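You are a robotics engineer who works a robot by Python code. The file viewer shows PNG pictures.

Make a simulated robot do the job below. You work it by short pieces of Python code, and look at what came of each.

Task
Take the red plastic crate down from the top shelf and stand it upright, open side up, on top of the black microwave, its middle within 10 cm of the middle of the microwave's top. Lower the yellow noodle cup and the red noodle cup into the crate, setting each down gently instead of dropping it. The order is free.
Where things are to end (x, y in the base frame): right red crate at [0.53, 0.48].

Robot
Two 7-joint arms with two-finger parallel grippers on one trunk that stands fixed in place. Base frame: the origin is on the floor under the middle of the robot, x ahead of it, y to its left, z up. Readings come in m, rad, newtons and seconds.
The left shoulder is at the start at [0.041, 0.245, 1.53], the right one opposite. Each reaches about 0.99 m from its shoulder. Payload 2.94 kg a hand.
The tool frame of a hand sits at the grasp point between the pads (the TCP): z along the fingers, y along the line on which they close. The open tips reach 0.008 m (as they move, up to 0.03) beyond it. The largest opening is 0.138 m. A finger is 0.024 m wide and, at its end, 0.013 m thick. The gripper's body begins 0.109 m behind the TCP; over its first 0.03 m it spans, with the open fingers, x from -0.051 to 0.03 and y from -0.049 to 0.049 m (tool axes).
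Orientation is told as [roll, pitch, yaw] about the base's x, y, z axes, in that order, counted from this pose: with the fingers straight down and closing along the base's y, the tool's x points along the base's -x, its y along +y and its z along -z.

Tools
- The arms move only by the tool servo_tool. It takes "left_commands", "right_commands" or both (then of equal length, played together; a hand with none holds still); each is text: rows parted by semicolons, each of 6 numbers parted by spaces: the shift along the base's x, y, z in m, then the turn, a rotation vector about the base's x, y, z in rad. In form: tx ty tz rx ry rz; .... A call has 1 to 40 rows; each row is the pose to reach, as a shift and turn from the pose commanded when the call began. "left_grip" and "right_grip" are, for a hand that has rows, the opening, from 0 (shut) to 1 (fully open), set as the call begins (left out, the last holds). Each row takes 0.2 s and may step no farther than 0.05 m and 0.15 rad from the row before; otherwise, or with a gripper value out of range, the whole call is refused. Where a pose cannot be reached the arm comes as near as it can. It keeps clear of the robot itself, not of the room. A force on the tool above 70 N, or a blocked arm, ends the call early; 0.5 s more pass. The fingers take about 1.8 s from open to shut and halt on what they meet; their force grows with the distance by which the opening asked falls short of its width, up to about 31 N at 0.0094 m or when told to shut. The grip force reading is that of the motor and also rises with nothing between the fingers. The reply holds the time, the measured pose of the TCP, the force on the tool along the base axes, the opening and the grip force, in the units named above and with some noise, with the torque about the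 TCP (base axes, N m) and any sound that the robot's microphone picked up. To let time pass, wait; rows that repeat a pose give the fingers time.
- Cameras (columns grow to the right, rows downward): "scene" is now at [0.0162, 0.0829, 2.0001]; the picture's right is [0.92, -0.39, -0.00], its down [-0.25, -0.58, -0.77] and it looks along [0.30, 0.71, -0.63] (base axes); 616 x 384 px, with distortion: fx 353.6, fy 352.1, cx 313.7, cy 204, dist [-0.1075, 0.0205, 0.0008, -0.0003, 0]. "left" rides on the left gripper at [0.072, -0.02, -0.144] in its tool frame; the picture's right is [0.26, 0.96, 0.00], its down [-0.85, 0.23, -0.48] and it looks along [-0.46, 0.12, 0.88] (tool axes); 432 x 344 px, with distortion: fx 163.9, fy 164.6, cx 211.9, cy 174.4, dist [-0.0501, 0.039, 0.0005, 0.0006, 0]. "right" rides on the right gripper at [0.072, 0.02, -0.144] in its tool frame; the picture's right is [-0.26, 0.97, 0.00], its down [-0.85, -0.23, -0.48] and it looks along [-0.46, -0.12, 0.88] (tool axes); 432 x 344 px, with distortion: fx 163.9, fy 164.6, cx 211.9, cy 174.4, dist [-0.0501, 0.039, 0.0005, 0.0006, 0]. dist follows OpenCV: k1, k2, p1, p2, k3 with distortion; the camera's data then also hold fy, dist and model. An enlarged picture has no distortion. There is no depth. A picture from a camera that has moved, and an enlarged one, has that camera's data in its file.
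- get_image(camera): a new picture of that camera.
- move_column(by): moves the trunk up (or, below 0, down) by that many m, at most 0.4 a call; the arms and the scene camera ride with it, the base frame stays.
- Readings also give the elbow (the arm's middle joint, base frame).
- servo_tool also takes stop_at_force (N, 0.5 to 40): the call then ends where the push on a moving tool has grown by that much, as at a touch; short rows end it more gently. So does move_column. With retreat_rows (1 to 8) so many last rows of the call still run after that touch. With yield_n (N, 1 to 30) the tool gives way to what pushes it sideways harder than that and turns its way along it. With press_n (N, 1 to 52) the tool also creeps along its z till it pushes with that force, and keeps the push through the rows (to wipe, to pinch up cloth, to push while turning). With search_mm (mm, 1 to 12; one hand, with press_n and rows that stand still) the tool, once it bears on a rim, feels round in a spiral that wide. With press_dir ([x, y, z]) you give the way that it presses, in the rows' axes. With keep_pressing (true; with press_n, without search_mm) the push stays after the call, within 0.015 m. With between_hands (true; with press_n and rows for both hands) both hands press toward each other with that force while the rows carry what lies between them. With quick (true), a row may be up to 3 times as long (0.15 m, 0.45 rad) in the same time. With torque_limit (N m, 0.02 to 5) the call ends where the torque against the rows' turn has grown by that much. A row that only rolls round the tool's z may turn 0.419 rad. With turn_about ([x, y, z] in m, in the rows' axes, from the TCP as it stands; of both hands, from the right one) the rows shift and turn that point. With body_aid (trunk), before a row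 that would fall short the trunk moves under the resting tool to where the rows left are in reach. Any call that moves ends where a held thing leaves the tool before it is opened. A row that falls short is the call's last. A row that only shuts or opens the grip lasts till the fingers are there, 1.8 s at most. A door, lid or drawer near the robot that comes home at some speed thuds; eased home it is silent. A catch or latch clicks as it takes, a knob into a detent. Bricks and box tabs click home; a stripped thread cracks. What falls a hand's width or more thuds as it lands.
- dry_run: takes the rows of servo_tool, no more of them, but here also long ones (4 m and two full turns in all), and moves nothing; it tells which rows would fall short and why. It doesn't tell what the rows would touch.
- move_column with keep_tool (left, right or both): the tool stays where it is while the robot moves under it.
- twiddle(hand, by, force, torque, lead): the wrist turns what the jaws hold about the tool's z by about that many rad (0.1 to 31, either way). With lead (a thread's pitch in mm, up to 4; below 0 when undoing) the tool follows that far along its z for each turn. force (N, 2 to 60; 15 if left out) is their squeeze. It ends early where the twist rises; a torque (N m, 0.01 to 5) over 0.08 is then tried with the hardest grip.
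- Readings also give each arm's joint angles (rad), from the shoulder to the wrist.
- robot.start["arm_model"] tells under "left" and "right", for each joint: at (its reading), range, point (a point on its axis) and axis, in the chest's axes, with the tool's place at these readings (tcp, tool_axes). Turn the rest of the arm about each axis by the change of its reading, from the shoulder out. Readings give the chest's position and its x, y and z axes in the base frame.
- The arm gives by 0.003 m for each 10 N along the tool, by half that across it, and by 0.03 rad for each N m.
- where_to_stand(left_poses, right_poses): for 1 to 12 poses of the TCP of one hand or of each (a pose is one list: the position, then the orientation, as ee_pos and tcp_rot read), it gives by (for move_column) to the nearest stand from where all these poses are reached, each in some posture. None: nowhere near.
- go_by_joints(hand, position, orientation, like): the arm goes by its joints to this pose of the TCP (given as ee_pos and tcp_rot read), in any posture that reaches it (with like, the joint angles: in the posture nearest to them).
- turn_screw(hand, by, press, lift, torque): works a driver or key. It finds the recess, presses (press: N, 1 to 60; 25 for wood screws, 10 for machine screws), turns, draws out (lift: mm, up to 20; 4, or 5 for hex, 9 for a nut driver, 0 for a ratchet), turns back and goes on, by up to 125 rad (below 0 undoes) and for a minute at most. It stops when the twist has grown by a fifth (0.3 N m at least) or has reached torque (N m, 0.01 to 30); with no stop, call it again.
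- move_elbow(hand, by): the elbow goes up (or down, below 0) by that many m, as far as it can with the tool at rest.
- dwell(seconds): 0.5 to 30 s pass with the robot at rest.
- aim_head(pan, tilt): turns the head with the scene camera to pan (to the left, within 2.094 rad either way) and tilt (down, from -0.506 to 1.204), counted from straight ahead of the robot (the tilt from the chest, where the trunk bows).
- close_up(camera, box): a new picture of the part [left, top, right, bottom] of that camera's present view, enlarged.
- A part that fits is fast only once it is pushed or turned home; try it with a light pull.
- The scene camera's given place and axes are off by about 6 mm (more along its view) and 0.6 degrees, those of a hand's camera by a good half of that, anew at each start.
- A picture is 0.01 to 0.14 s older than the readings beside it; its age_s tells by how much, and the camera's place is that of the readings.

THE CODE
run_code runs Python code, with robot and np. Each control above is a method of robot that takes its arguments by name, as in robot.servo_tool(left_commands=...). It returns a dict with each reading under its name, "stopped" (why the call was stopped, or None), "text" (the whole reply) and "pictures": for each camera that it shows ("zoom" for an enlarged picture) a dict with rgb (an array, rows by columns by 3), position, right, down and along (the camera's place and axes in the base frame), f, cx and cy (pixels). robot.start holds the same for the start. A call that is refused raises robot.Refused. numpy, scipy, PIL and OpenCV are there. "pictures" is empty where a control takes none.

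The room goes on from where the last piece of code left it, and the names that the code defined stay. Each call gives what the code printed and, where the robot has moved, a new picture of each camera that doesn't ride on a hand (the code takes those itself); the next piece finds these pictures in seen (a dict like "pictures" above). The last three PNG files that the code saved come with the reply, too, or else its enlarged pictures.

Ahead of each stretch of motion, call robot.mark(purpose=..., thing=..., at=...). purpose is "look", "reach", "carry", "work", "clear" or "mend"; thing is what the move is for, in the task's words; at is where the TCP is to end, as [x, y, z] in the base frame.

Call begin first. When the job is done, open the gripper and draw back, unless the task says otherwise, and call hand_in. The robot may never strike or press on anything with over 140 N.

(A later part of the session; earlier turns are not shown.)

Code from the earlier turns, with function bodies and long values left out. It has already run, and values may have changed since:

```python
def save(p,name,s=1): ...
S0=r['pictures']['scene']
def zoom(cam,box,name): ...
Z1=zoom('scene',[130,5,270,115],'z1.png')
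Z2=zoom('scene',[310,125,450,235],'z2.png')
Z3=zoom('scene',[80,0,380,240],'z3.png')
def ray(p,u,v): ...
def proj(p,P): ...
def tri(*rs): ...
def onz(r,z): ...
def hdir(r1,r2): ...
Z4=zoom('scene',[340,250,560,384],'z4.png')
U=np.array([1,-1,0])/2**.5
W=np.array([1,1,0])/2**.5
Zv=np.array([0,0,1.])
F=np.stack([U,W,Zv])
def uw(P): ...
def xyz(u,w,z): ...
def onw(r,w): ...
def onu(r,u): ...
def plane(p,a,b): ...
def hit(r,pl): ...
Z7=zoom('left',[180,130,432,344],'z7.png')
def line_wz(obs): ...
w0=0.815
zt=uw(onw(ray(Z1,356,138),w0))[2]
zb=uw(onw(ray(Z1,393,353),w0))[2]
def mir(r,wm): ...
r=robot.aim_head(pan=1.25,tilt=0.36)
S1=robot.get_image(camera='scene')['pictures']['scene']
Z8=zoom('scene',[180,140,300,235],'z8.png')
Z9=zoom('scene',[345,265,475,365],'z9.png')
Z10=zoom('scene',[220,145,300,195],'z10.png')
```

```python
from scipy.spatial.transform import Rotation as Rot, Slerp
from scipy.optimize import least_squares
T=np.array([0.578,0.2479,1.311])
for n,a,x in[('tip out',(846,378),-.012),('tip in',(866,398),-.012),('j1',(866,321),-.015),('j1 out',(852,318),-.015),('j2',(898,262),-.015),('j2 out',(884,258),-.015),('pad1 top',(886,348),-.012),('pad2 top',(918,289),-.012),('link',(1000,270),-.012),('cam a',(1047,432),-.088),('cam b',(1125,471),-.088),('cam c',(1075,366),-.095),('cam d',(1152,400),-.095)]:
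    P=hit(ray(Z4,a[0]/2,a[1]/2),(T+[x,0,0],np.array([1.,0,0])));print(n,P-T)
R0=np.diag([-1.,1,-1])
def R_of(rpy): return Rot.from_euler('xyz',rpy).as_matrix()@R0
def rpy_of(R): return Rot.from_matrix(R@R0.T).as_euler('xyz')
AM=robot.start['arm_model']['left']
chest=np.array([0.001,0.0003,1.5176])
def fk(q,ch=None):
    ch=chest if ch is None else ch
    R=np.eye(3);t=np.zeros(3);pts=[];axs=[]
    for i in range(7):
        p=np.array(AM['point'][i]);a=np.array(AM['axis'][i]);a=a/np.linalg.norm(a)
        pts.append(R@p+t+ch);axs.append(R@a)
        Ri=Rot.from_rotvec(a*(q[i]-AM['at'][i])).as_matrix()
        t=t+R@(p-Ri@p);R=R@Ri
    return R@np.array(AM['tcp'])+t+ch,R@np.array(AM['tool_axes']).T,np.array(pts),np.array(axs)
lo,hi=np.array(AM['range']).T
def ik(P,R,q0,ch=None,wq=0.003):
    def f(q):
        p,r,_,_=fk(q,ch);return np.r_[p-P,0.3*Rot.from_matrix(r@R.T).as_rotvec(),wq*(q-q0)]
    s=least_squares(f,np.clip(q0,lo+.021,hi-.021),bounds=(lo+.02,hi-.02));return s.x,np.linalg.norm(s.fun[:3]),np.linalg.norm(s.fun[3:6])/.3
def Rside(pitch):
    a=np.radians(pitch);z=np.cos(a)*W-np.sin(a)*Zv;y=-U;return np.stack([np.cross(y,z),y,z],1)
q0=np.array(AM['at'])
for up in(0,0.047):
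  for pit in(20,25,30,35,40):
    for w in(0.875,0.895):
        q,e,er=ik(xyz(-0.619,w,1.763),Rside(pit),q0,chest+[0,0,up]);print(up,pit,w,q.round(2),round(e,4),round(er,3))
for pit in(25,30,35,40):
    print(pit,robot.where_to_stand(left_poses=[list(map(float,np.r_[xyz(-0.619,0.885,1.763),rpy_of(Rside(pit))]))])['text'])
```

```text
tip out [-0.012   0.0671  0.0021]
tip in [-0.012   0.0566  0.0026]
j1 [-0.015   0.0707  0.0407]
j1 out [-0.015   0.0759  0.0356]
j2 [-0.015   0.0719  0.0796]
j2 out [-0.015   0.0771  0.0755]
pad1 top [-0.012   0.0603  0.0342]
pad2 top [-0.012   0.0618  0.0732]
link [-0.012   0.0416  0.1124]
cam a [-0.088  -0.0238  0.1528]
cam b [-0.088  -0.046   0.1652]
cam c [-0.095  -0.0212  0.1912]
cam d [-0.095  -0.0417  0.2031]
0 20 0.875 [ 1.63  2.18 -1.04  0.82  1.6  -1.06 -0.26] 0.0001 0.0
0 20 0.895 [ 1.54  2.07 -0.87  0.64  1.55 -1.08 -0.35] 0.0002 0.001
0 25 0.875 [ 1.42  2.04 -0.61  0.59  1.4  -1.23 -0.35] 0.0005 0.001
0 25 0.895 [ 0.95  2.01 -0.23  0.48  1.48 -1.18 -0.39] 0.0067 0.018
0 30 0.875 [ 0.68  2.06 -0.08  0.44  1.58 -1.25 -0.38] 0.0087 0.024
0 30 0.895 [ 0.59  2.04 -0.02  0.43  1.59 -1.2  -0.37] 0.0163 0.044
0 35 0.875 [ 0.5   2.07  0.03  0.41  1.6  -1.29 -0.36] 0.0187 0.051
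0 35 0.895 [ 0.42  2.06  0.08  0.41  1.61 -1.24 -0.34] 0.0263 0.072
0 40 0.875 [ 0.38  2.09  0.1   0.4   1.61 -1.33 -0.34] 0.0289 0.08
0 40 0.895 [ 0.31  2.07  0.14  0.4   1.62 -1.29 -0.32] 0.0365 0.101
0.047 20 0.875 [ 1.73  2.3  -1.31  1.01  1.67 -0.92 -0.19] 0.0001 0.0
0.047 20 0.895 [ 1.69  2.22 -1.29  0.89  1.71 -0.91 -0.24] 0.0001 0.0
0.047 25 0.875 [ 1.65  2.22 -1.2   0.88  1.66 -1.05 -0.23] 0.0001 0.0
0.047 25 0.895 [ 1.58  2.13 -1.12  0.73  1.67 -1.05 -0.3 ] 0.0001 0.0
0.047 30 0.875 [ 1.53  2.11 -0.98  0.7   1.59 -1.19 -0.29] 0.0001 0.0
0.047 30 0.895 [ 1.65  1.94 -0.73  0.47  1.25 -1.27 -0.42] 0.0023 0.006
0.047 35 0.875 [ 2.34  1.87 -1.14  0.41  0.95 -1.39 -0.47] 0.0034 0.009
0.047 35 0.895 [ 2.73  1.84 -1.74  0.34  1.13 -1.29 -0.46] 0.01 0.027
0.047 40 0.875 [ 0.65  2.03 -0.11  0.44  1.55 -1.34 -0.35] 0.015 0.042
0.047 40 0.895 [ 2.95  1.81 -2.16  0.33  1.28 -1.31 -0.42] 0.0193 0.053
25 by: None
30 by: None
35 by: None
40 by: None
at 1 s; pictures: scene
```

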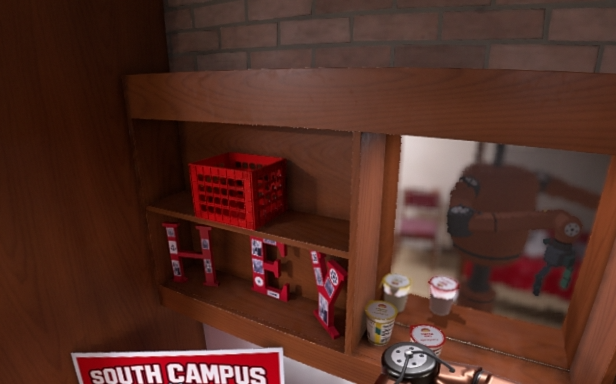

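```python
cmdP=np.array([0.578,0.2479,1.311]);cmdR=R_of([0,0,0])
def rows_of(poses):
    return '; '.join(' '.join('%.5f'%v for v in np.r_[P-cmdP,Rot.from_matrix(R@cmdR.T).as_rotvec()]) for P,R in poses)
for pit,w,z in[(20,0.895,1.77),(25,0.88,1.768),(25,0.895,1.764),(28,0.89,1.762)]:
    R=Rside(pit);G=xyz(-0.619,w,z)
    ps=[(xyz(-0.15,0.66,1.58),Rside(50)),(G-0.16*R[:,2],R),(G-0.05*R[:,2],R),(G,R)]
    r=robot.dry_run(left_commands=rows_of(ps));print(pit,w,r['text'])
p,R,pts,axs=fk(q0)
def raydist(r,p,a):
    n=np.cross(r[1],a);n/=np.linalg.norm(n);return ((r[0]-p)@n)*n, (tri(r,(p,a))[0]-p)@a
print('elbow S0',raydist(ray(Z2,304,321),np.array([0.3211,0.4959,1.5128]),axs[3]))
print('elbow S1',raydist(ray(Z9,301,341),np.array([0.3211,0.4959,1.5128]),axs[3]))
print('j6',raydist(ray(S0,1447/2.5,765/2.5),pts[5],axs[5]))
a=onz(ray(S0,268/2.5,832/2.5),0.765);b=onz(ray(S0,685/2.5,785/2.5),0.765);print('sign',uw(a),uw(b))
n=np.cross(b-a,Zv)
print([uw(hit(ray(S0,x/2.5,y/2.5),(a,n))) for x,y in[(140,608),(652,551)]])
```

```text
20 0.895 every row is in reach
25 0.88 left hand would fall short: row 4 (row 4: the arm is stretched; short by 0.008 m and 0.0 rad; another posture of the arm reaches the last pose; with body_aid the robot looks for a place from which the rows are in reach)
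25 0.895 left hand would fall short: row 4 (row 4: the arm is stretched; short by 0.032 m and 0.0 rad; no clear posture reaches the last pose from here; it does with the tool turned by [0.157, 0.157, 0.471] rad about the base axes; with body_aid the robot looks for a place from which the rows are in reach)
28 0.89 left hand would fall short: row 3, 4 (row 3: the arm is stretched; short by 0.01 m and 0.0 rad; no clear posture reaches the last pose from here; it does with the tool turned by [0.384, -0.14, 0.332] rad about the base axes; with body_aid the robot looks for a place from which the rows are in reach)
elbow S0 (array([ 0.0102, -0.006 ,  0.0016]), np.float64(-0.04272369763413929))
elbow S1 (array([ 0.0091, -0.0054,  0.0014]), np.float64(-0.04444362622393021))
j6 (array([ 0.0041, -0.0071,  0.0028]), np.float64(0.10528167889113704))
sign [-1.0662  0.4149  0.765 ] [-0.4977  0.7567  0.765 ]
[array([-1.0379,  0.4319,  1.2664]), array([-0.4999,  0.7554,  1.2744])]
at 1 s; pictures: scene
```

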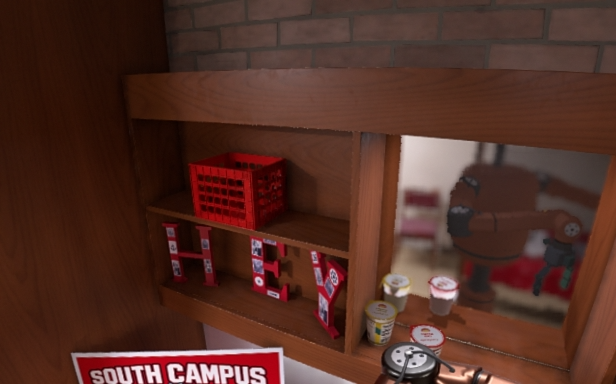

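```python
from scipy.interpolate import CubicSpline, PchipInterpolator
def path(wps,vs=0.04,ws=0.11,ramp=3,start=None,smooth=True):
    ps=[start or (cmdP,cmdR)]+list(wps)
    P=np.array([p for p,_ in ps]);Rs=Rot.from_matrix(np.array([r for _,r in ps]))
    rv=(Rs*Rs[0].inv()).as_rotvec()
    d=[max(np.linalg.norm(P[i+1]-P[i])/vs,(Rs[i+1]*Rs[i].inv()).magnitude()/ws,1e-3) for i in range(len(P)-1)]
    s=np.r_[0,np.cumsum(d)]
    sp=PchipInterpolator(s,np.c_[P@F.T,rv])
    ss=np.linspace(0,s[-1],600);X=sp(ss)
    dl=np.maximum(np.linalg.norm(np.diff(X[:,:3],axis=0),axis=1)/vs,np.linalg.norm(np.diff(X[:,3:],axis=0),axis=1)/ws)
    L=np.r_[0,np.cumsum(dl)]
    n=1
    while True:
        v=np.array([min(1,(i+1)/(ramp+1),(n-i)/(ramp+1)) for i in range(n)])
        if v.sum()>=L[-1]:break
        n+=1
    X=sp(np.interp(np.cumsum(v)/v.sum()*L[-1],L,ss))
    return [(x[:3]@F,Rot.from_rotvec(x[3:]).as_matrix()@ps[0][1]) for x in X]
def show(r):
    global last,chest
    last=r;chest=np.array(r['chest position'])
    print('t',r['time'],'stopped',r['stopped'],'| uw',uw(r['left_ee_pos']),'rot',r['left_tcp_rot'],'F',r['left_force'],'T',r['left_torque'],'width',r['left_gripper_width'],'ff',r['left_finger_force'])
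    print(' q',r['left_joint angles'],'elbow uw',uw(r['left_elbow']),'chest',r['chest position'],r['chest axes'][0])
    known=('time','left_ee_pos','left_tcp_rot','left_force:','left_torque:','left_gripper_width','left_finger_force','left_joint','left_elbow','right_','trunk','chest','head')
    for l in r['text'].splitlines():
        if not l.startswith(known):print('  >',l)
def go(poses,grip=None,**kw):
    global cmdP,cmdR
    a=dict(left_commands=rows_of(poses),**kw)
    if grip is not None:a['left_grip']=float(grip)
    r=robot.servo_tool(**a)
    if r['stopped']: cmdP,cmdR=np.array(r['left_ee_pos']),R_of(r['left_tcp_rot'])
    else: cmdP,cmdR=poses[-1]
    show(r);return r
def L(v): return [round(float(x),4) for x in v]
def pic(cam,name=None,s=2):
    p=robot.get_image(camera=cam)['pictures'][cam]
    if name:save(p,name,s)
    return p
Rg=Rside(25);G=xyz(-0.63,0.892,1.764);PRE=G-0.15*Rg[:,2]
robot.mark(purpose='reach',thing='red plastic crate',at=L(G))
r=robot.move_column(by=0.045);show(r)
cmdP,cmdR=np.array(r['left_ee_pos']),R_of(r['left_tcp_rot'])
ps=path([(xyz(-0.2,0.65,1.66),Rside(48)),(xyz(-0.56,0.71,1.825),Rside(27)),(PRE,Rg)],vs=0.045)
print(len(ps),robot.dry_run(left_commands=rows_of(ps+[(G-0.05*Rg[:,2],Rg),(G,Rg),(G+[0,0,.015],Rg)]))['text'])
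q=np.array(r['left_joint angles'])
for P,R in ps[::3]:
    q,e,er=ik(P,R,q);pts=fk(q)[2];print(uw(P),q.round(2),uw(pts[3]).round(2),uw(pts[5]).round(2),round(e,4))
```

```text
t 2.5 stopped None | uw [0.2318 0.5852 1.3532] rot [-0.002, 0.0, -0.001] F [0.0, 0.9, 0.2] T [-0.01, 0.0, 0.02] width 0.1382 ff 0.0
 q [1.093, 0.969, -0.794, 1.852, 1.48, -1.843, 1.033] elbow uw [-0.1154  0.5732  1.5205] chest [0.0012, -0.0002, 1.5611] [1.0, 0.0, 0.0003]
27 every row is in reach
[0.2247 0.5862 1.3594] [ 1.09  0.99 -0.78  1.88  1.48 -1.85  1.06] [-0.12  0.57  1.52] [0.22 0.58 1.62] 0.0
[0.1578 0.5957 1.416 ] [ 1.05  1.2  -0.68  2.11  1.51 -1.87  1.28] [-0.19  0.57  1.56] [0.15 0.56 1.67] 0.0
[0.058  0.6103 1.4936] [ 1.    1.52 -0.51  2.32  1.59 -1.84  1.48] [-0.3   0.54  1.62] [0.04 0.52 1.74] 0.0
[-0.0474  0.6262  1.5671] [ 0.45  1.64  0.24  2.38  1.59 -1.99  1.49] [-0.37  0.5   1.62] [-0.06  0.5   1.79] 0.0001
[-0.1563  0.6431  1.635 ] [-0.44  1.64  1.23  2.33  1.51 -1.99  1.31] [-0.44  0.44  1.62] [-0.16  0.48  1.84] 0.0001
[-0.2675  0.6594  1.6994] [-0.68  1.51  1.61  2.23  1.38 -1.99  0.98] [-0.48  0.39  1.6 ] [-0.27  0.47  1.88] 0.0
[-0.379   0.6732  1.7637] [-0.68  1.46  1.78  2.01  1.25 -1.97  0.62] [-0.49  0.38  1.58] [-0.38  0.47  1.91] 0.0
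[-0.4965  0.6932  1.8137] [-0.72  1.47  1.95  1.68  1.13 -1.87  0.25] [-0.49  0.38  1.59] [-0.5   0.47  1.94] 0.0
[-0.6045  0.7362  1.827 ] [-0.82  1.55  2.09  1.26  1.05 -1.68 -0.08] [-0.48  0.38  1.63] [-0.6   0.5   1.94] 0.0
at 2 s; pictures: scene
```

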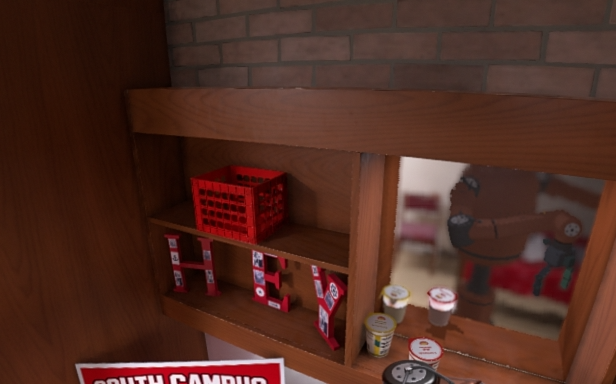

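```python
S2=seen['scene']
def Rgen(pitch,dyaw): return Rot.from_euler('z',np.radians(dyaw)).as_matrix()@Rside(pitch)
def sim(ps,step=3,q=None):
    q=np.array(last['left_joint angles']) if q is None else q
    for i,(P,R) in enumerate(ps):
        q,e,er=ik(P,R,q)
        if i%step==0 or i==len(ps)-1:
            pts=fk(q)[2];print(uw(P).round(3),q.round(2),'el',uw(pts[3]).round(2),'wr',uw(pts[5]).round(2),round(e,4))
    return q
ps=path([(xyz(0.02,0.65,1.53),Rgen(58,-40)),(xyz(-0.28,0.69,1.72),Rgen(32,-22)),(xyz(-0.55,0.72,1.82),Rgen(25,-4)),(PRE,Rg)],vs=0.045)
print(len(ps),robot.dry_run(left_commands=rows_of(ps+[(G-0.05*Rg[:,2],Rg),(G,Rg),(G+[0,0,.015],Rg)]))['text'])
sim(ps)
```

```text
26 every row is in reach
[0.224 0.588 1.36 ] [ 1.08  1.   -0.78  1.89  1.48 -1.84  1.03] el [-0.13  0.57  1.52] wr [0.22 0.58 1.62] 0.0
[0.152 0.614 1.425] [ 0.97  1.28 -0.6   2.14  1.48 -1.74  1.03] el [-0.23  0.57  1.56] wr [0.11 0.57 1.67] 0.0
[0.051 0.643 1.507] [ 0.71  1.84 -0.37  2.32  1.61 -1.32  0.94] el [-0.38  0.48  1.68] wr [-0.03  0.55  1.73] 0.0
[-0.055  0.663  1.584] [ 0.96  2.41 -0.75  2.38  1.82 -0.84  0.7 ] el [-0.44  0.31  1.78] wr [-0.15  0.53  1.78] 0.0
[-0.165  0.677  1.657] [ 1.52  2.55 -1.11  2.34  1.75 -1.01  0.57] el [-0.49  0.26  1.7 ] wr [-0.26  0.5   1.82] 0.0001
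[-0.282  0.69   1.721] [ 2.14  2.55 -1.31  2.18  1.57 -1.44  0.44] el [-0.5   0.3   1.58] wr [-0.36  0.49  1.86] 0.0
[-0.402  0.701  1.776] [ 2.15  2.53 -1.19  1.92  1.51 -1.53  0.28] el [-0.5   0.3   1.59] wr [-0.46  0.48  1.9 ] 0.0
[-0.528  0.716  1.816] [ 2.08  2.46 -1.07  1.58  1.4  -1.54  0.08] el [-0.5   0.31  1.61] wr [-0.55  0.48  1.93] 0.0
[-0.62   0.751  1.827] [ 1.98  2.33 -0.96  1.18  1.31 -1.48 -0.14] el [-0.48  0.34  1.66] wr [-0.62  0.52  1.94] 0.0
[-0.63   0.756  1.827] [ 1.96  2.3  -0.94  1.11  1.29 -1.48 -0.17] el [-0.48  0.35  1.66] wr [-0.63  0.52  1.94] 0.0
at 2 s; pictures: scene
```

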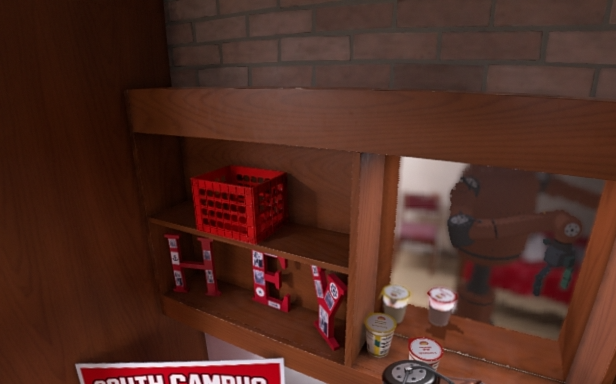

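```python
ps=path([(xyz(0.02,0.66,1.53),Rgen(62,-35)),(xyz(-0.28,0.70,1.72),Rgen(36,-14)),(xyz(-0.55,0.725,1.82),Rgen(26,-2)),(PRE,Rg)],vs=0.045)
t=robot.dry_run(left_commands=rows_of(ps+[(G-0.05*Rg[:,2],Rg),(G,Rg),(G+[0,0,.015],Rg)]))['text'];print(t)
if t.startswith('every'):
    go(ps,grip=0.35)
    H1=pic('left','h1.png',3)
```

```text
every row is in reach
t 8.4 stopped None | uw [-0.6305  0.755   1.8281] rot [-0.006, -1.135, 0.79] F [0.3, 0.0, 0.5] T [-0.01, 0.05, 0.04] width 0.0482 ff 0.0
 q [1.948, 2.309, -0.937, 1.119, 1.304, -1.47, -0.164] elbow uw [-0.4794  0.3465  1.6627] chest [-0.0005, -0.0002, 1.5615] [1.0, 0.0, 0.0008]
  > left joints allow a turn about the tool's z of: [2.793, -3.142]
at 8 s; pictures: scene, h1.png
```

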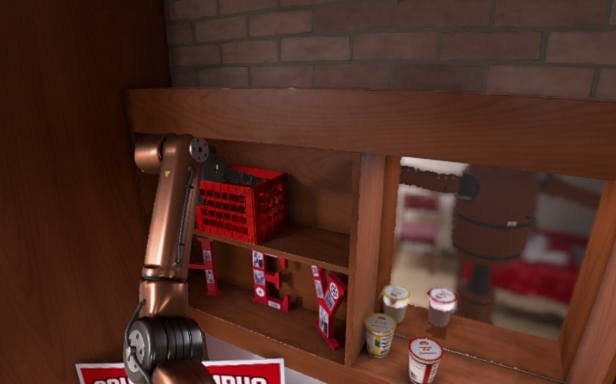

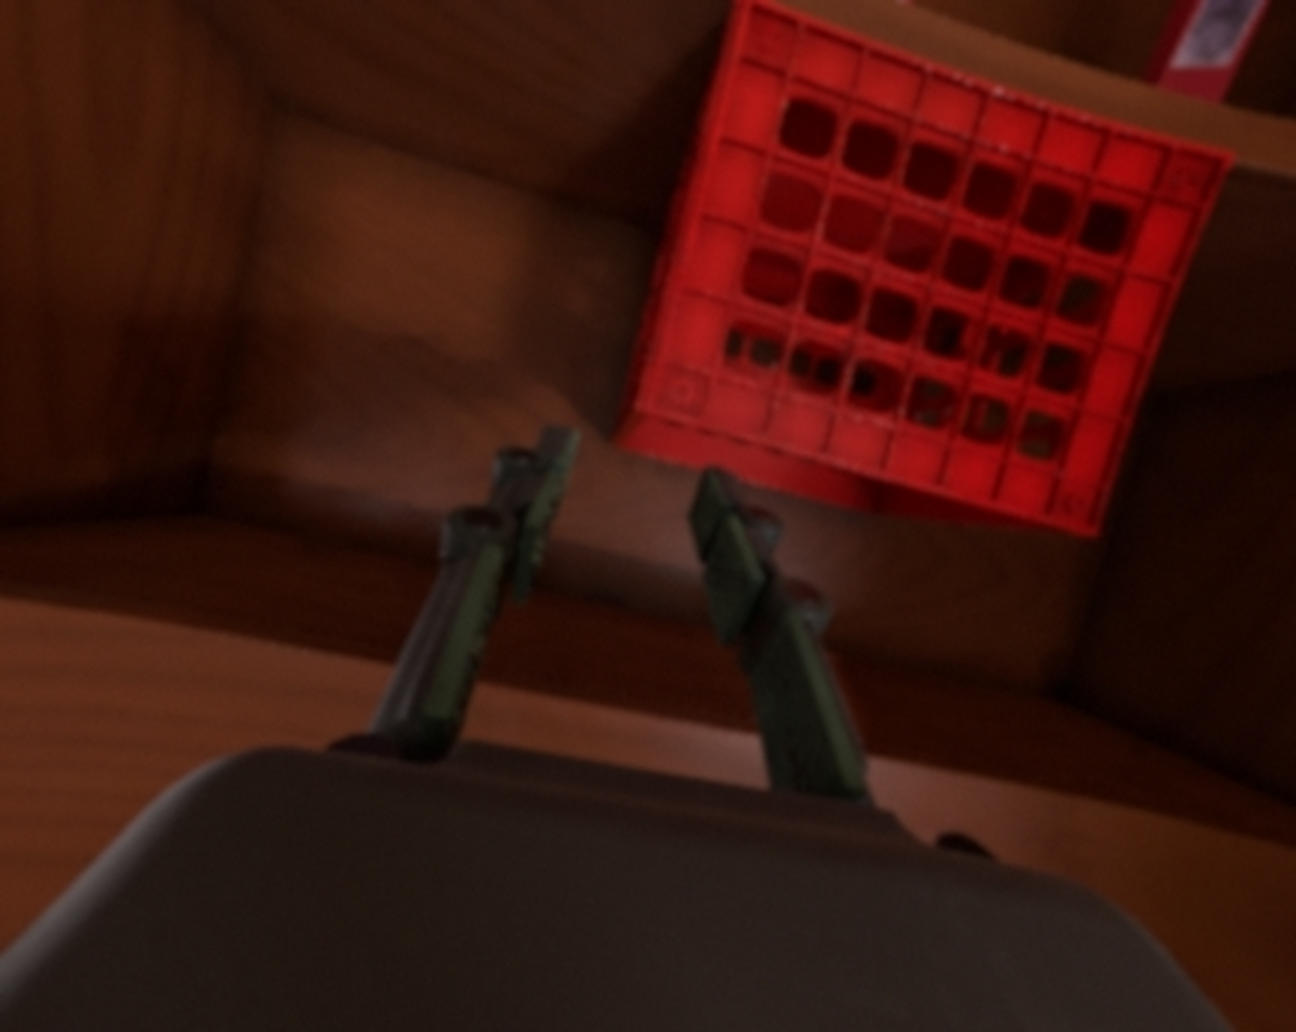

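```python
H1z=zoom('left',[170,0,420,200],'h1z.png');save(H1z,'h1z.png',3)
Z11=zoom('scene',[170,130,300,220],'z11.png');save(Z11,'z11.png',2)
Z12=zoom('scene',[345,280,475,384],'z12.png');save(Z12,'z12.png',2)
stPRE=last
```

```text
h1z.png (343, 432, 3) {'position': array([-0.0106,  0.8516,  1.8245]), 'right': array([-0.7599,  0.6039, -0.2406]), 'down': array([-0.2161,  0.1143,  0.9696]), 'along': array([0.6131, 0.7888, 0.0437]), 'f': 280.5, 'cx': 77.6, 'cy': 298.9, 'age_s': 0.076}
z11.png (385, 616, 3) {'position': array([0.0105, 0.094 , 2.0768]), 'right': array([ 0.9488, -0.3157,  0.    ]), 'down': array([-0.1108, -0.3331, -0.9364]), 'along': array([ 0.2956,  0.8885, -0.351 ]), 'f': 1473.8, 'cx': 642.8, 'cy': 317.0, 'age_s': 0.091}
z12.png (385, 616, 3) {'position': array([0.0105, 0.094 , 2.0768]), 'right': array([ 0.9488, -0.3157,  0.    ]), 'down': array([-0.1108, -0.3331, -0.9364]), 'along': array([ 0.2956,  0.8885, -0.351 ]), 'f': 1201.3, 'cx': -33.9, 'cy': -260.9, 'age_s': 0.091}
at 8 s; pictures: h1z.png, z11.png, z12.png
```

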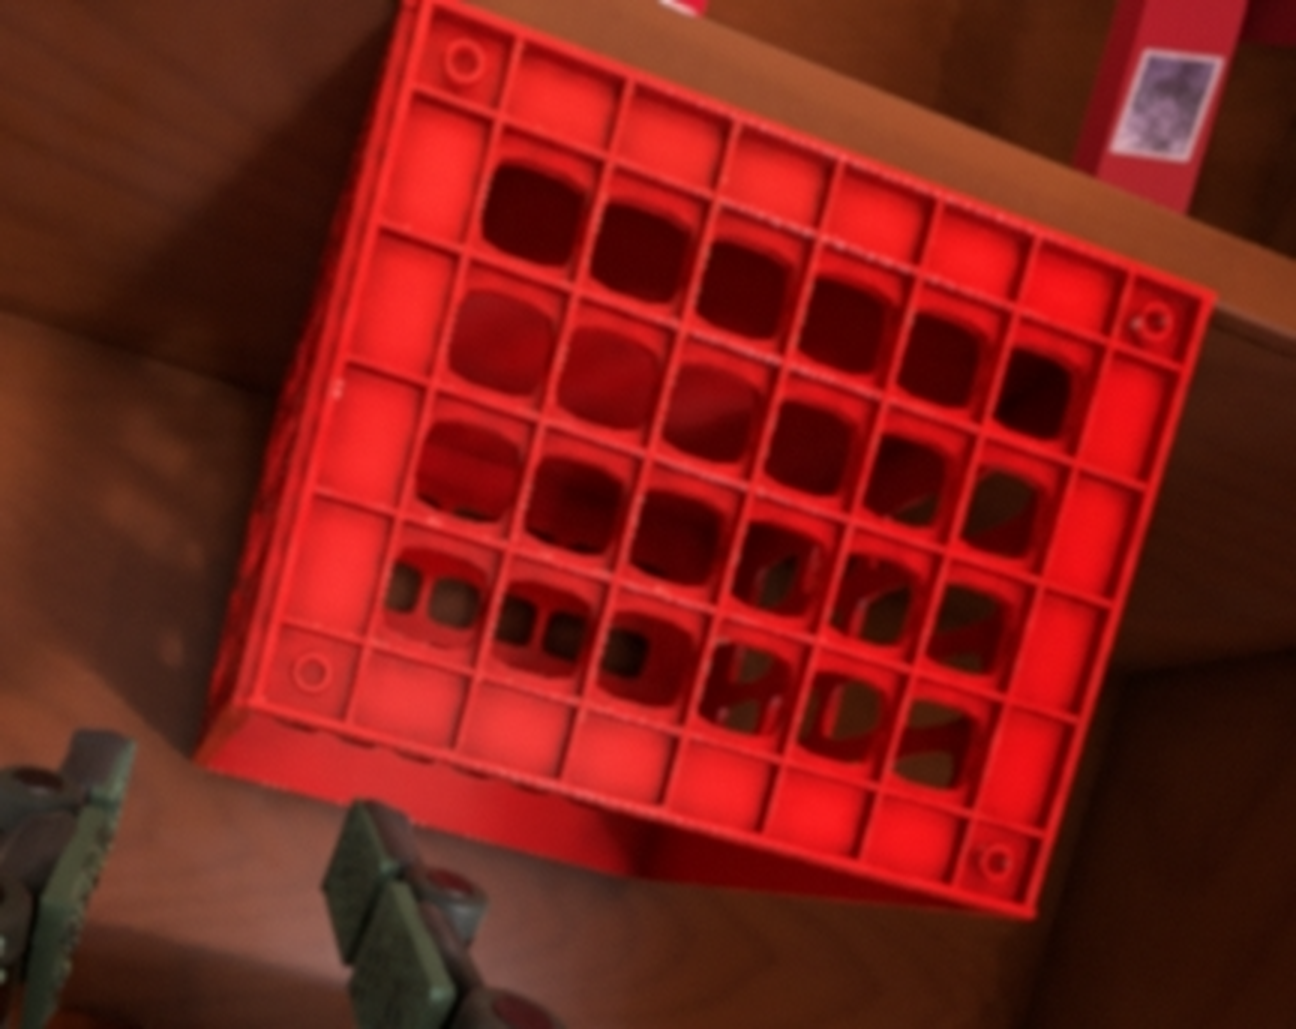

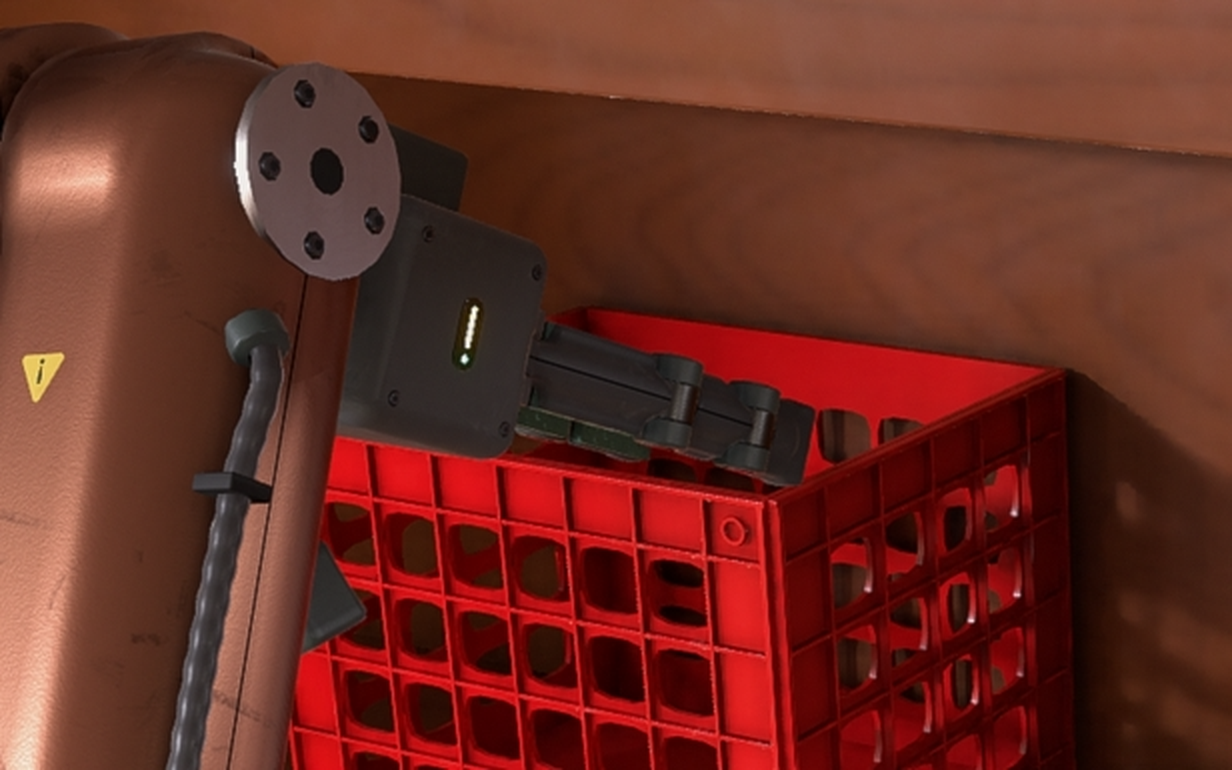

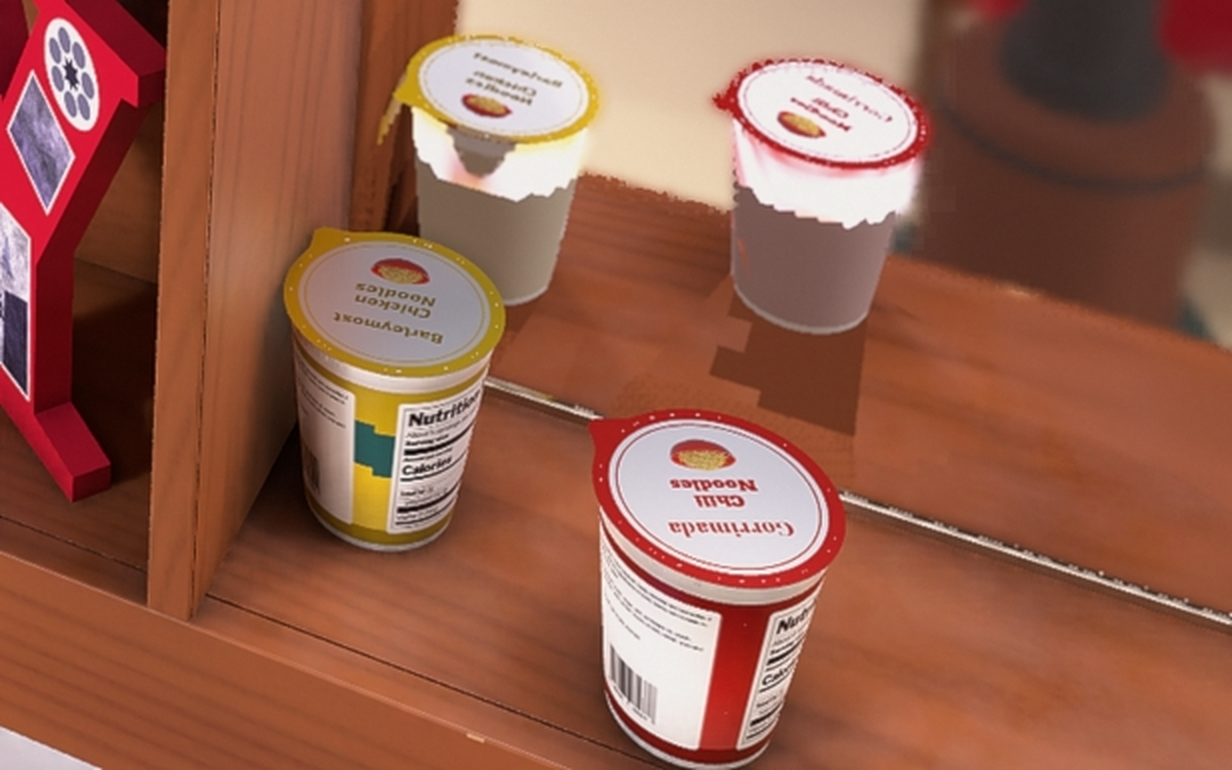

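```python
def px(a,s): return ((a[0]+.5)/s-.5,(a[1]+.5)/s-.5)
def corr(p,c):
    B=np.stack([p['right'],p['down'],p['along']],1);B2=B@Rot.from_rotvec(c[3:]).as_matrix()
    q=dict(p);q['position']=p['position']+B@c[:3];q['right'],q['down'],q['along']=B2.T;return q
def isS(p): return p['position'][2]>1.85 and np.hypot(*p['position'][:2])<0.2
OBS={
'cFRt':[(Z8,px((672,294),2)),(H1z,px((311,671),3)),(Z11,px((735,531),2))],
'cFLt':[(Z8,px((240,230),2)),(H1z,px((997,861),3))],
'cFLb':[(Z8,px((285,603),2)),(H1z,px((1155,321),3))],
'cFRb':[(Z8,px((700,694),2)),(H1z,px((465,60),3))],
'FRt':[(Z8,px((714,264),2)),(H1z,px((237,703),3)),(Z11,px((776,501),2))],
'BRt':[(Z8,px((994,156),2)),(H1z,px((193,762),3)),(Z11,px((1066,369),2))],
'FLt':[(Z8,px((204,195),2)),(H1z,px((1035,918),3))],
'BLt':[(Z8,px((535,104),2)),(H1z,px((640,878),3))],
'FLb':[(Z8,px((258,622),2)),(H1z,px((1217,294),3))],
'plug':[(Z4,(193,70)),(Z7,px((553,168),2))],
'kettle':[(Z4,(591,295)),(Z7,px((82,238),2))],
}
p,R,pts0,axs0=fk(q0,np.array([0.001,0.0003,1.5176]))
TP=np.array(stPRE['left_ee_pos']);TR=R_of(stPRE['left_tcp_rot'])
p,R,pts1,axs1=fk(np.array(stPRE['left_joint angles']));print('fk err',p-TP)
LIN=[(Z2,(304,321),np.array([0.3211,0.4959,1.5128]),axs0[3]),(Z9,(301,341),np.array([0.3211,0.4959,1.5128]),axs0[3]),
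     (S0,px((1447,765),2.5),T+[0,0,.257],axs0[5]),(Z11,px((327,171),2),TP-.257*TR[:,2],axs1[5])]
def bundle():
    names=list(OBS)
    X0=np.r_[np.zeros(12),np.concatenate([tri(*[ray(p,*a) for p,a in OBS[n]])[0] for n in names])]
    def f(X):
        cs,ch=X[:6],X[6:12]
        res=[cs/np.r_[.004,.004,.008,[.007]*3],ch/np.r_[.002,.002,.004,[.004]*3]]
        for i,n in enumerate(names):
            P=X[12+3*i:15+3*i]
            for p,a in OBS[n]:
                o,d=ray(corr(p,cs if isS(p) else ch),*a);v=(P-o)/np.linalg.norm(P-o)
                res.append(np.cross(v,d)/(.0015 if isS(p) else .004))
        for p,a,P,ax in LIN:
            o,d=ray(corr(p,cs if isS(p) else ch),*a);n=np.cross(d,ax);res.append([(o-P)@n/np.linalg.norm(n)/.002])
        return np.concatenate(res)
    s=least_squares(f,X0);print('cost',s.cost,'scene',s.x[:6],'hand',s.x[6:12],s.fun[-len(LIN):])
    return s.x[:6],s.x[6:12],{n:s.x[12+3*i:15+3*i] for i,n in enumerate(names)}
CS,CH,PT=bundle()
for n in PT:print(n,uw(PT[n]))
def C(p): return corr(p,CS if isS(p) else CH)
print('header',uw(onw(ray(C(Z11),*px((610,97),2)),uw(PT['FRt'])[1])),line_wz([(C(Z11),px((610,97),2)),(C(H1),px((620,703),3))]))
for n,a in[('tip top',(815,407)),('tip bot',(803,484)),('j1 top',(755,390)),('j1 bot',(748,472)),('j2 top',(677,362)),('j2 bot',(668,447))]:
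    print(n,TR.T@(hit(ray(C(Z11),*px(a,2)),(TP-0.033*TR[:,1],TR[:,1]))-TP))
```

```text
fk err [ 0.0001 -0.0005 -0.0002]
cost 3.9316653247346105 scene [-0.0046  0.0006 -0.0021  0.0041 -0.009   0.0009] hand [-0.0007 -0.      0.0002 -0.0002 -0.0022 -0.0011] [-0.8569 -0.3102  0.8923 -0.1588]
cFRt [-0.6395  0.8019  1.7752]
cFLt [-0.839   0.8042  1.7741]
cFLb [-0.8358  0.8005  1.6276]
cFRb [-0.6397  0.8014  1.6276]
FRt [-0.6239  0.8049  1.7869]
BRt [-0.6237  0.986   1.7862]
FLt [-0.8486  0.7983  1.7875]
BLt [-0.8526  0.9886  1.785 ]
FLb [-0.8479  0.7973  1.6186]
plug [-0.0306  0.9665  0.9887]
kettle [0.4298 0.7929 1.0106]
header [-0.679   0.8049  1.9132] (array([0.806, 1.913]), array([0., 0.]))
tip top [-0.0128 -0.033   0.0353]
tip bot [ 0.0115 -0.033   0.037 ]
j1 top [-0.012  -0.033   0.0032]
j1 bot [ 0.0126 -0.033   0.0078]
j2 top [-0.0127 -0.033  -0.0361]
j2 bot [ 0.0119 -0.033  -0.0325]
at 8 s; pictures: none, as the robot has not moved
```

```python
G=xyz(-0.627,0.885,1.769)
robot.mark(purpose='reach',thing='red plastic crate',at=L(G))
ps=path([(xyz(-0.627,0.83,1.803),Rg),(G,Rg)],vs=0.022,ramp=2)
t=robot.dry_run(left_commands=rows_of(ps+[(G+[0,0,.015],Rg)]))['text'];print(t)
if t.startswith('every'):
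    go(ps)
    H2=zoom('left',[130,60,330,240],'h2.png');save(H2,'h2.png',2.5)
    Z13=zoom('scene',[200,125,320,215],'z13.png');save(Z13,'z13.png',2)
```

```text
every row is in reach
t 10.7 stopped None | uw [-0.626   0.883   1.7694] rot [-0.006, -1.136, 0.79] F [0.3, 0.7, 0.7] T [0.0, -0.01, 0.0] width 0.0482 ff 0.0
 q [1.962, 2.093, -1.176, 0.714, 1.395, -1.18, -0.326] elbow uw [-0.4343  0.4144  1.6924] chest [-0.0004, -0.0002, 1.5615] [1.0, 0.0, 0.0007]
  > left joints allow a turn about the tool's z of: [2.618, -3.316]
h2.png (343, 432, 3) {'position': array([0.0817, 0.9413, 1.7649]), 'right': array([-0.7595,  0.6047, -0.2399]), 'down': array([-0.2167,  0.1126,  0.9697]), 'along': array([0.6134, 0.7885, 0.0455]), 'f': 308.8, 'cx': 181.6, 'cy': 218.3, 'age_s': 0.087}
z13.png (385, 616, 3) {'position': array([0.0107, 0.0941, 2.0768]), 'right': array([ 0.9489, -0.3157, -0.0001]), 'down': array([-0.1109, -0.3331, -0.9363]), 'along': array([ 0.2956,  0.8885, -0.3511]), 'f': 1481.6, 'cx': 537.0, 'cy': 338.1, 'age_s': 0.102}
at 11 s; pictures: scene, h2.png, z13.png
```

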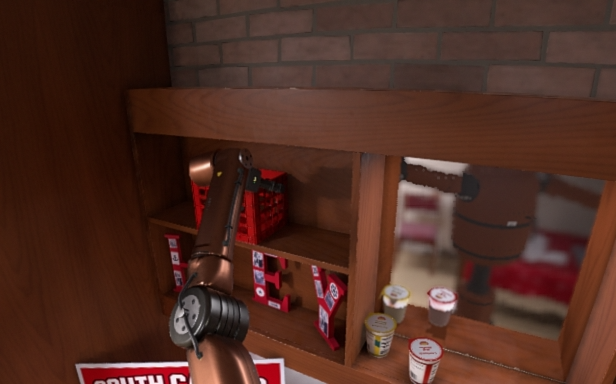

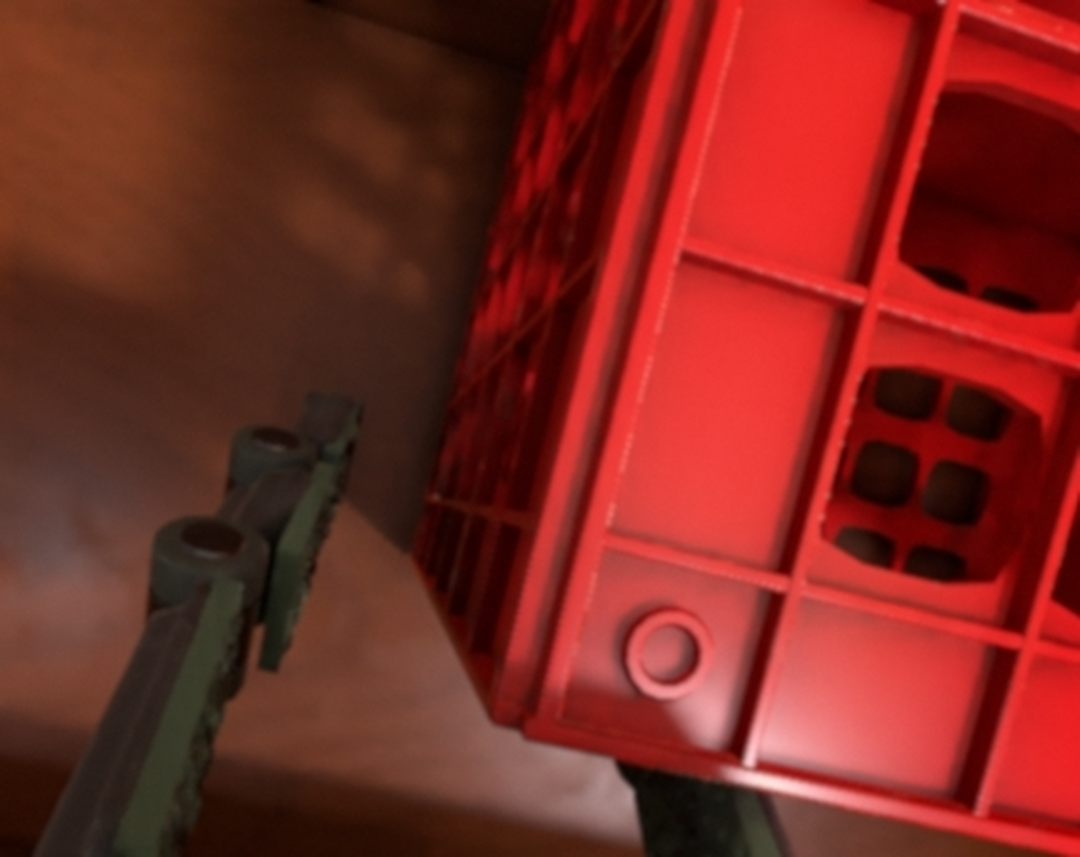

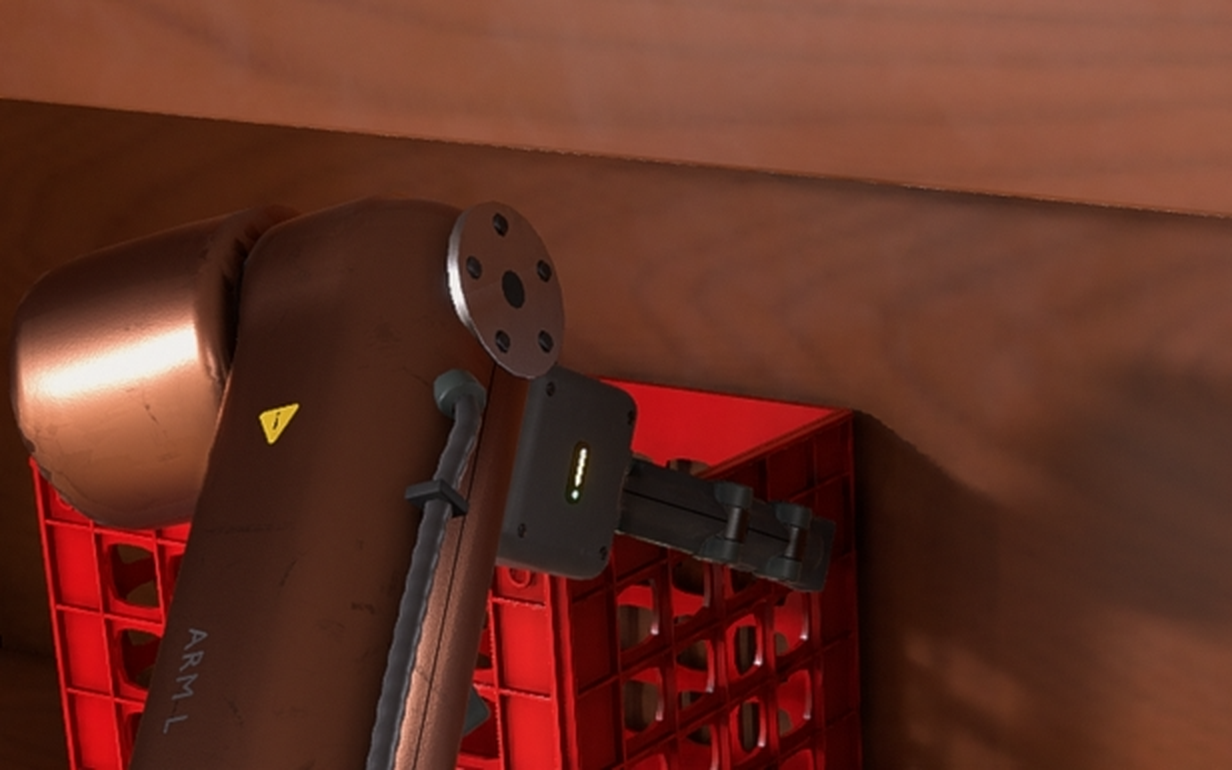

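```python
OBS['cFRt'].append((H2,px((668,653),2.5)));OBS['BRt'].append((H2,px((411,554),2.5)));OBS['FRt'].append((H2,px((492,722),2.5)))
CS,CH,PT=bundle()
for n in PT:print(n,uw(PT[n]))
r=go([(G,Rg)],grip=0)
stG=last
if 0.001<r['left_gripper_width']<0.015 and not r['stopped']:
    robot.mark(purpose='carry',thing='red plastic crate',at=L(xyz(0.135,0.68,1.19)))
    go(path([(G+xyz(0,-0.012,0.022),Rg)],vs=0.01,ramp=1))
    H3=pic('left','h3.png',2.5)
    Z14=zoom('scene',[180,140,320,260],'z14.png');save(Z14,'z14.png',2)
```

```text
cost 8.491588579842645 scene [-0.0043  0.0009 -0.0022  0.004  -0.0095  0.0019] hand [-0.0015  0.0001  0.002   0.0012  0.0036  0.0011] [-0.7927 -0.1325  0.9408 -0.1565]
cFRt [-0.6411  0.8029  1.7746]
cFLt [-0.8382  0.8033  1.7746]
cFLb [-0.8374  0.8013  1.6271]
cFRb [-0.6407  0.8025  1.6271]
FRt [-0.6253  0.8061  1.7865]
BRt [-0.6265  0.9911  1.7841]
FLt [-0.8485  0.7981  1.7878]
BLt [-0.8561  0.9922  1.7842]
FLb [-0.8494  0.7979  1.6182]
plug [-0.031   0.9636  0.9918]
kettle [0.4374 0.8049 0.9919]
t 12.6 stopped None | uw [-0.6255  0.883   1.7691] rot [-0.004, -1.135, 0.789] F [-0.3, 0.6, 0.9] T [-0.01, 0.05, -0.05] width 0.0058 ff 30.1
 q [1.96, 2.096, -1.18, 0.721, 1.395, -1.18, -0.321] elbow uw [-0.4346  0.412   1.6925] chest [-0.0002, 0.0002, 1.5615] [1.0, 0.0, 0.0006]
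  > left_mean force: [0.03, 0.28, -0.02]
  > left joints allow a turn about the tool's z of: [2.618, -3.316]
t 14.0 stopped None | uw [-0.6256  0.8726  1.7914] rot [-0.012, -1.135, 0.798] F [0.1, 0.7, -2.0] T [-0.16, -0.12, 0.02] width 0.0058 ff 30.7
 q [1.939, 2.054, -1.014, 0.679, 1.283, -1.26, -0.342] elbow uw [-0.4257  0.4204  1.7036] chest [0.0004, 0.0013, 1.5616] [1.0, 0.0, 0.0007]
  > left joints allow a turn about the tool's z of: [2.618, -3.316]
z14.png (385, 616, 3) {'position': array([0.0108, 0.0948, 2.0768]), 'right': array([ 0.9489, -0.3157,  0.    ]), 'down': array([-0.1109, -0.3335, -0.9362]), 'along': array([ 0.2956,  0.8883, -0.3514]), 'f': 1109.1, 'cx': 511.6, 'cy': 205.6, 'age_s': 0.094}
at 14 s; pictures: scene, h3.png, z14.png
```

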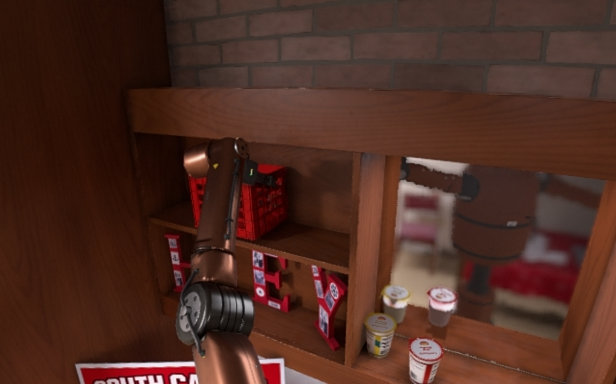

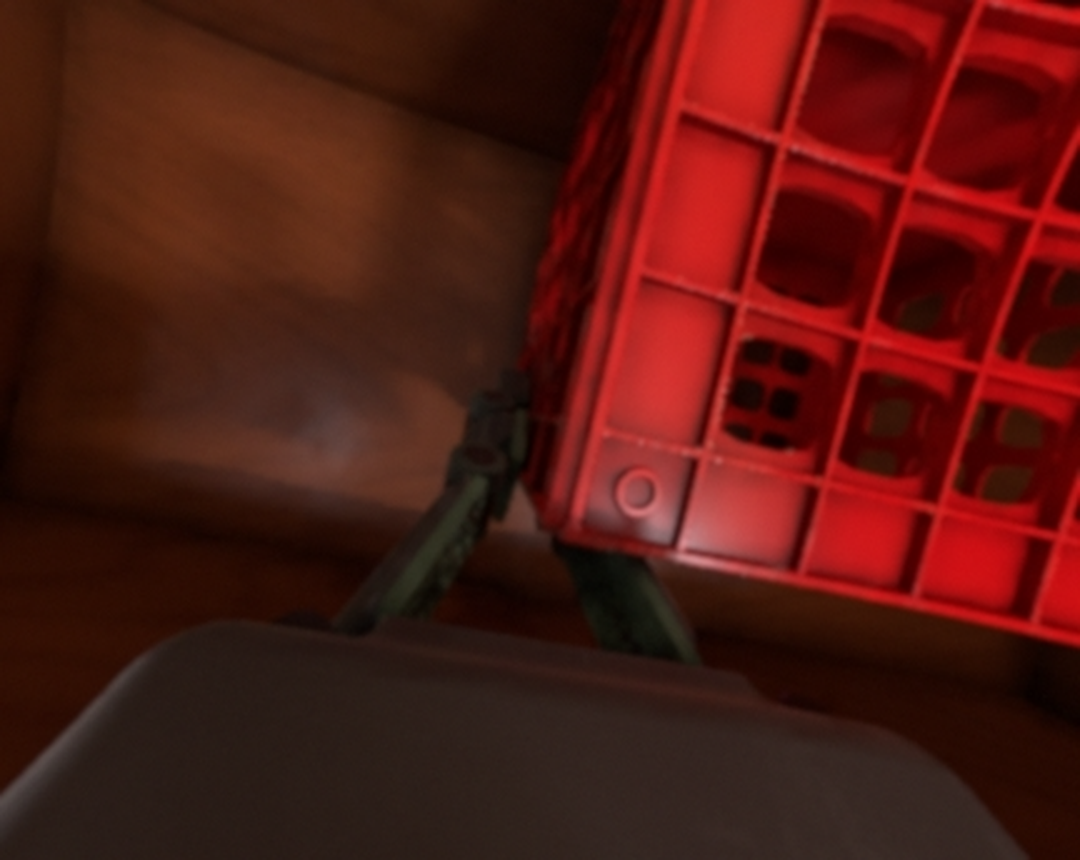

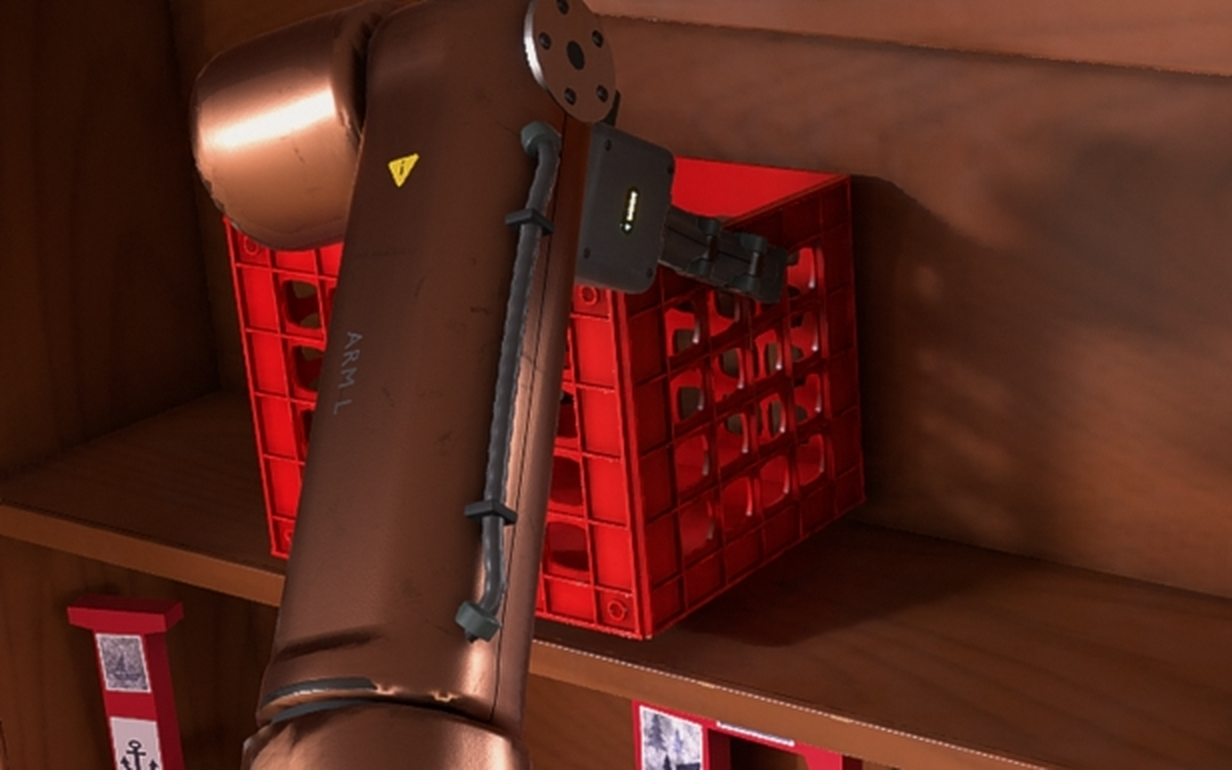

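```python
stL=last
cur={'cFRt':[(Z14,px((590,294),2)),(H3,px((637,492),2.5))],'cFRb':[(Z14,px((617,608),2))],'cFLt':[(Z14,px((251,245),2))],'FLb':[(Z14,px((272,555),2))],'BRt':[(Z14,px((851,175),2))]}
def fitpose(cur,about,x0=np.zeros(6)):
    def f(x):
        R=Rot.from_rotvec(x[3:]).as_matrix()
        return np.concatenate([(proj(C(p),R@(PT[n]-about)+about+x[:3])[0]-a)/p['f']/(.0015 if isS(p) else .005) for n in cur for p,a in cur[n]])
    s=least_squares(f,x0);return s.x,s.cost
x,c=fitpose(cur,np.array(stG['left_ee_pos']));print('shift',uw(x[:3]),'rot deg uw',np.degrees(uw(x[3:])),c)
robot.mark(purpose='look',thing='black microwave',at=L(cmdP))
r=robot.aim_head(pan=0.9,tilt=0.85);show(r)
S3=pic('scene','s3.png',2.5)
```

```text
shift [ 0.0055 -0.0161  0.0238] rot deg uw [ 0.0298 -1.2145 -0.5662] 0.7090908062793311
t 15.3 stopped None | uw [-0.6256  0.8726  1.7912] rot [-0.01, -1.133, 0.798] F [-0.1, -0.6, -1.6] T [-0.17, -0.15, 0.06] width 0.0058 ff 30.6
 q [1.939, 2.058, -1.021, 0.682, 1.288, -1.257, -0.34] elbow uw [-0.4253  0.4131  1.6977] chest [0.0004, 0.0012, 1.5616] [1.0, 0.0, 0.0007]
at 15 s; pictures: scene, s3.png
```

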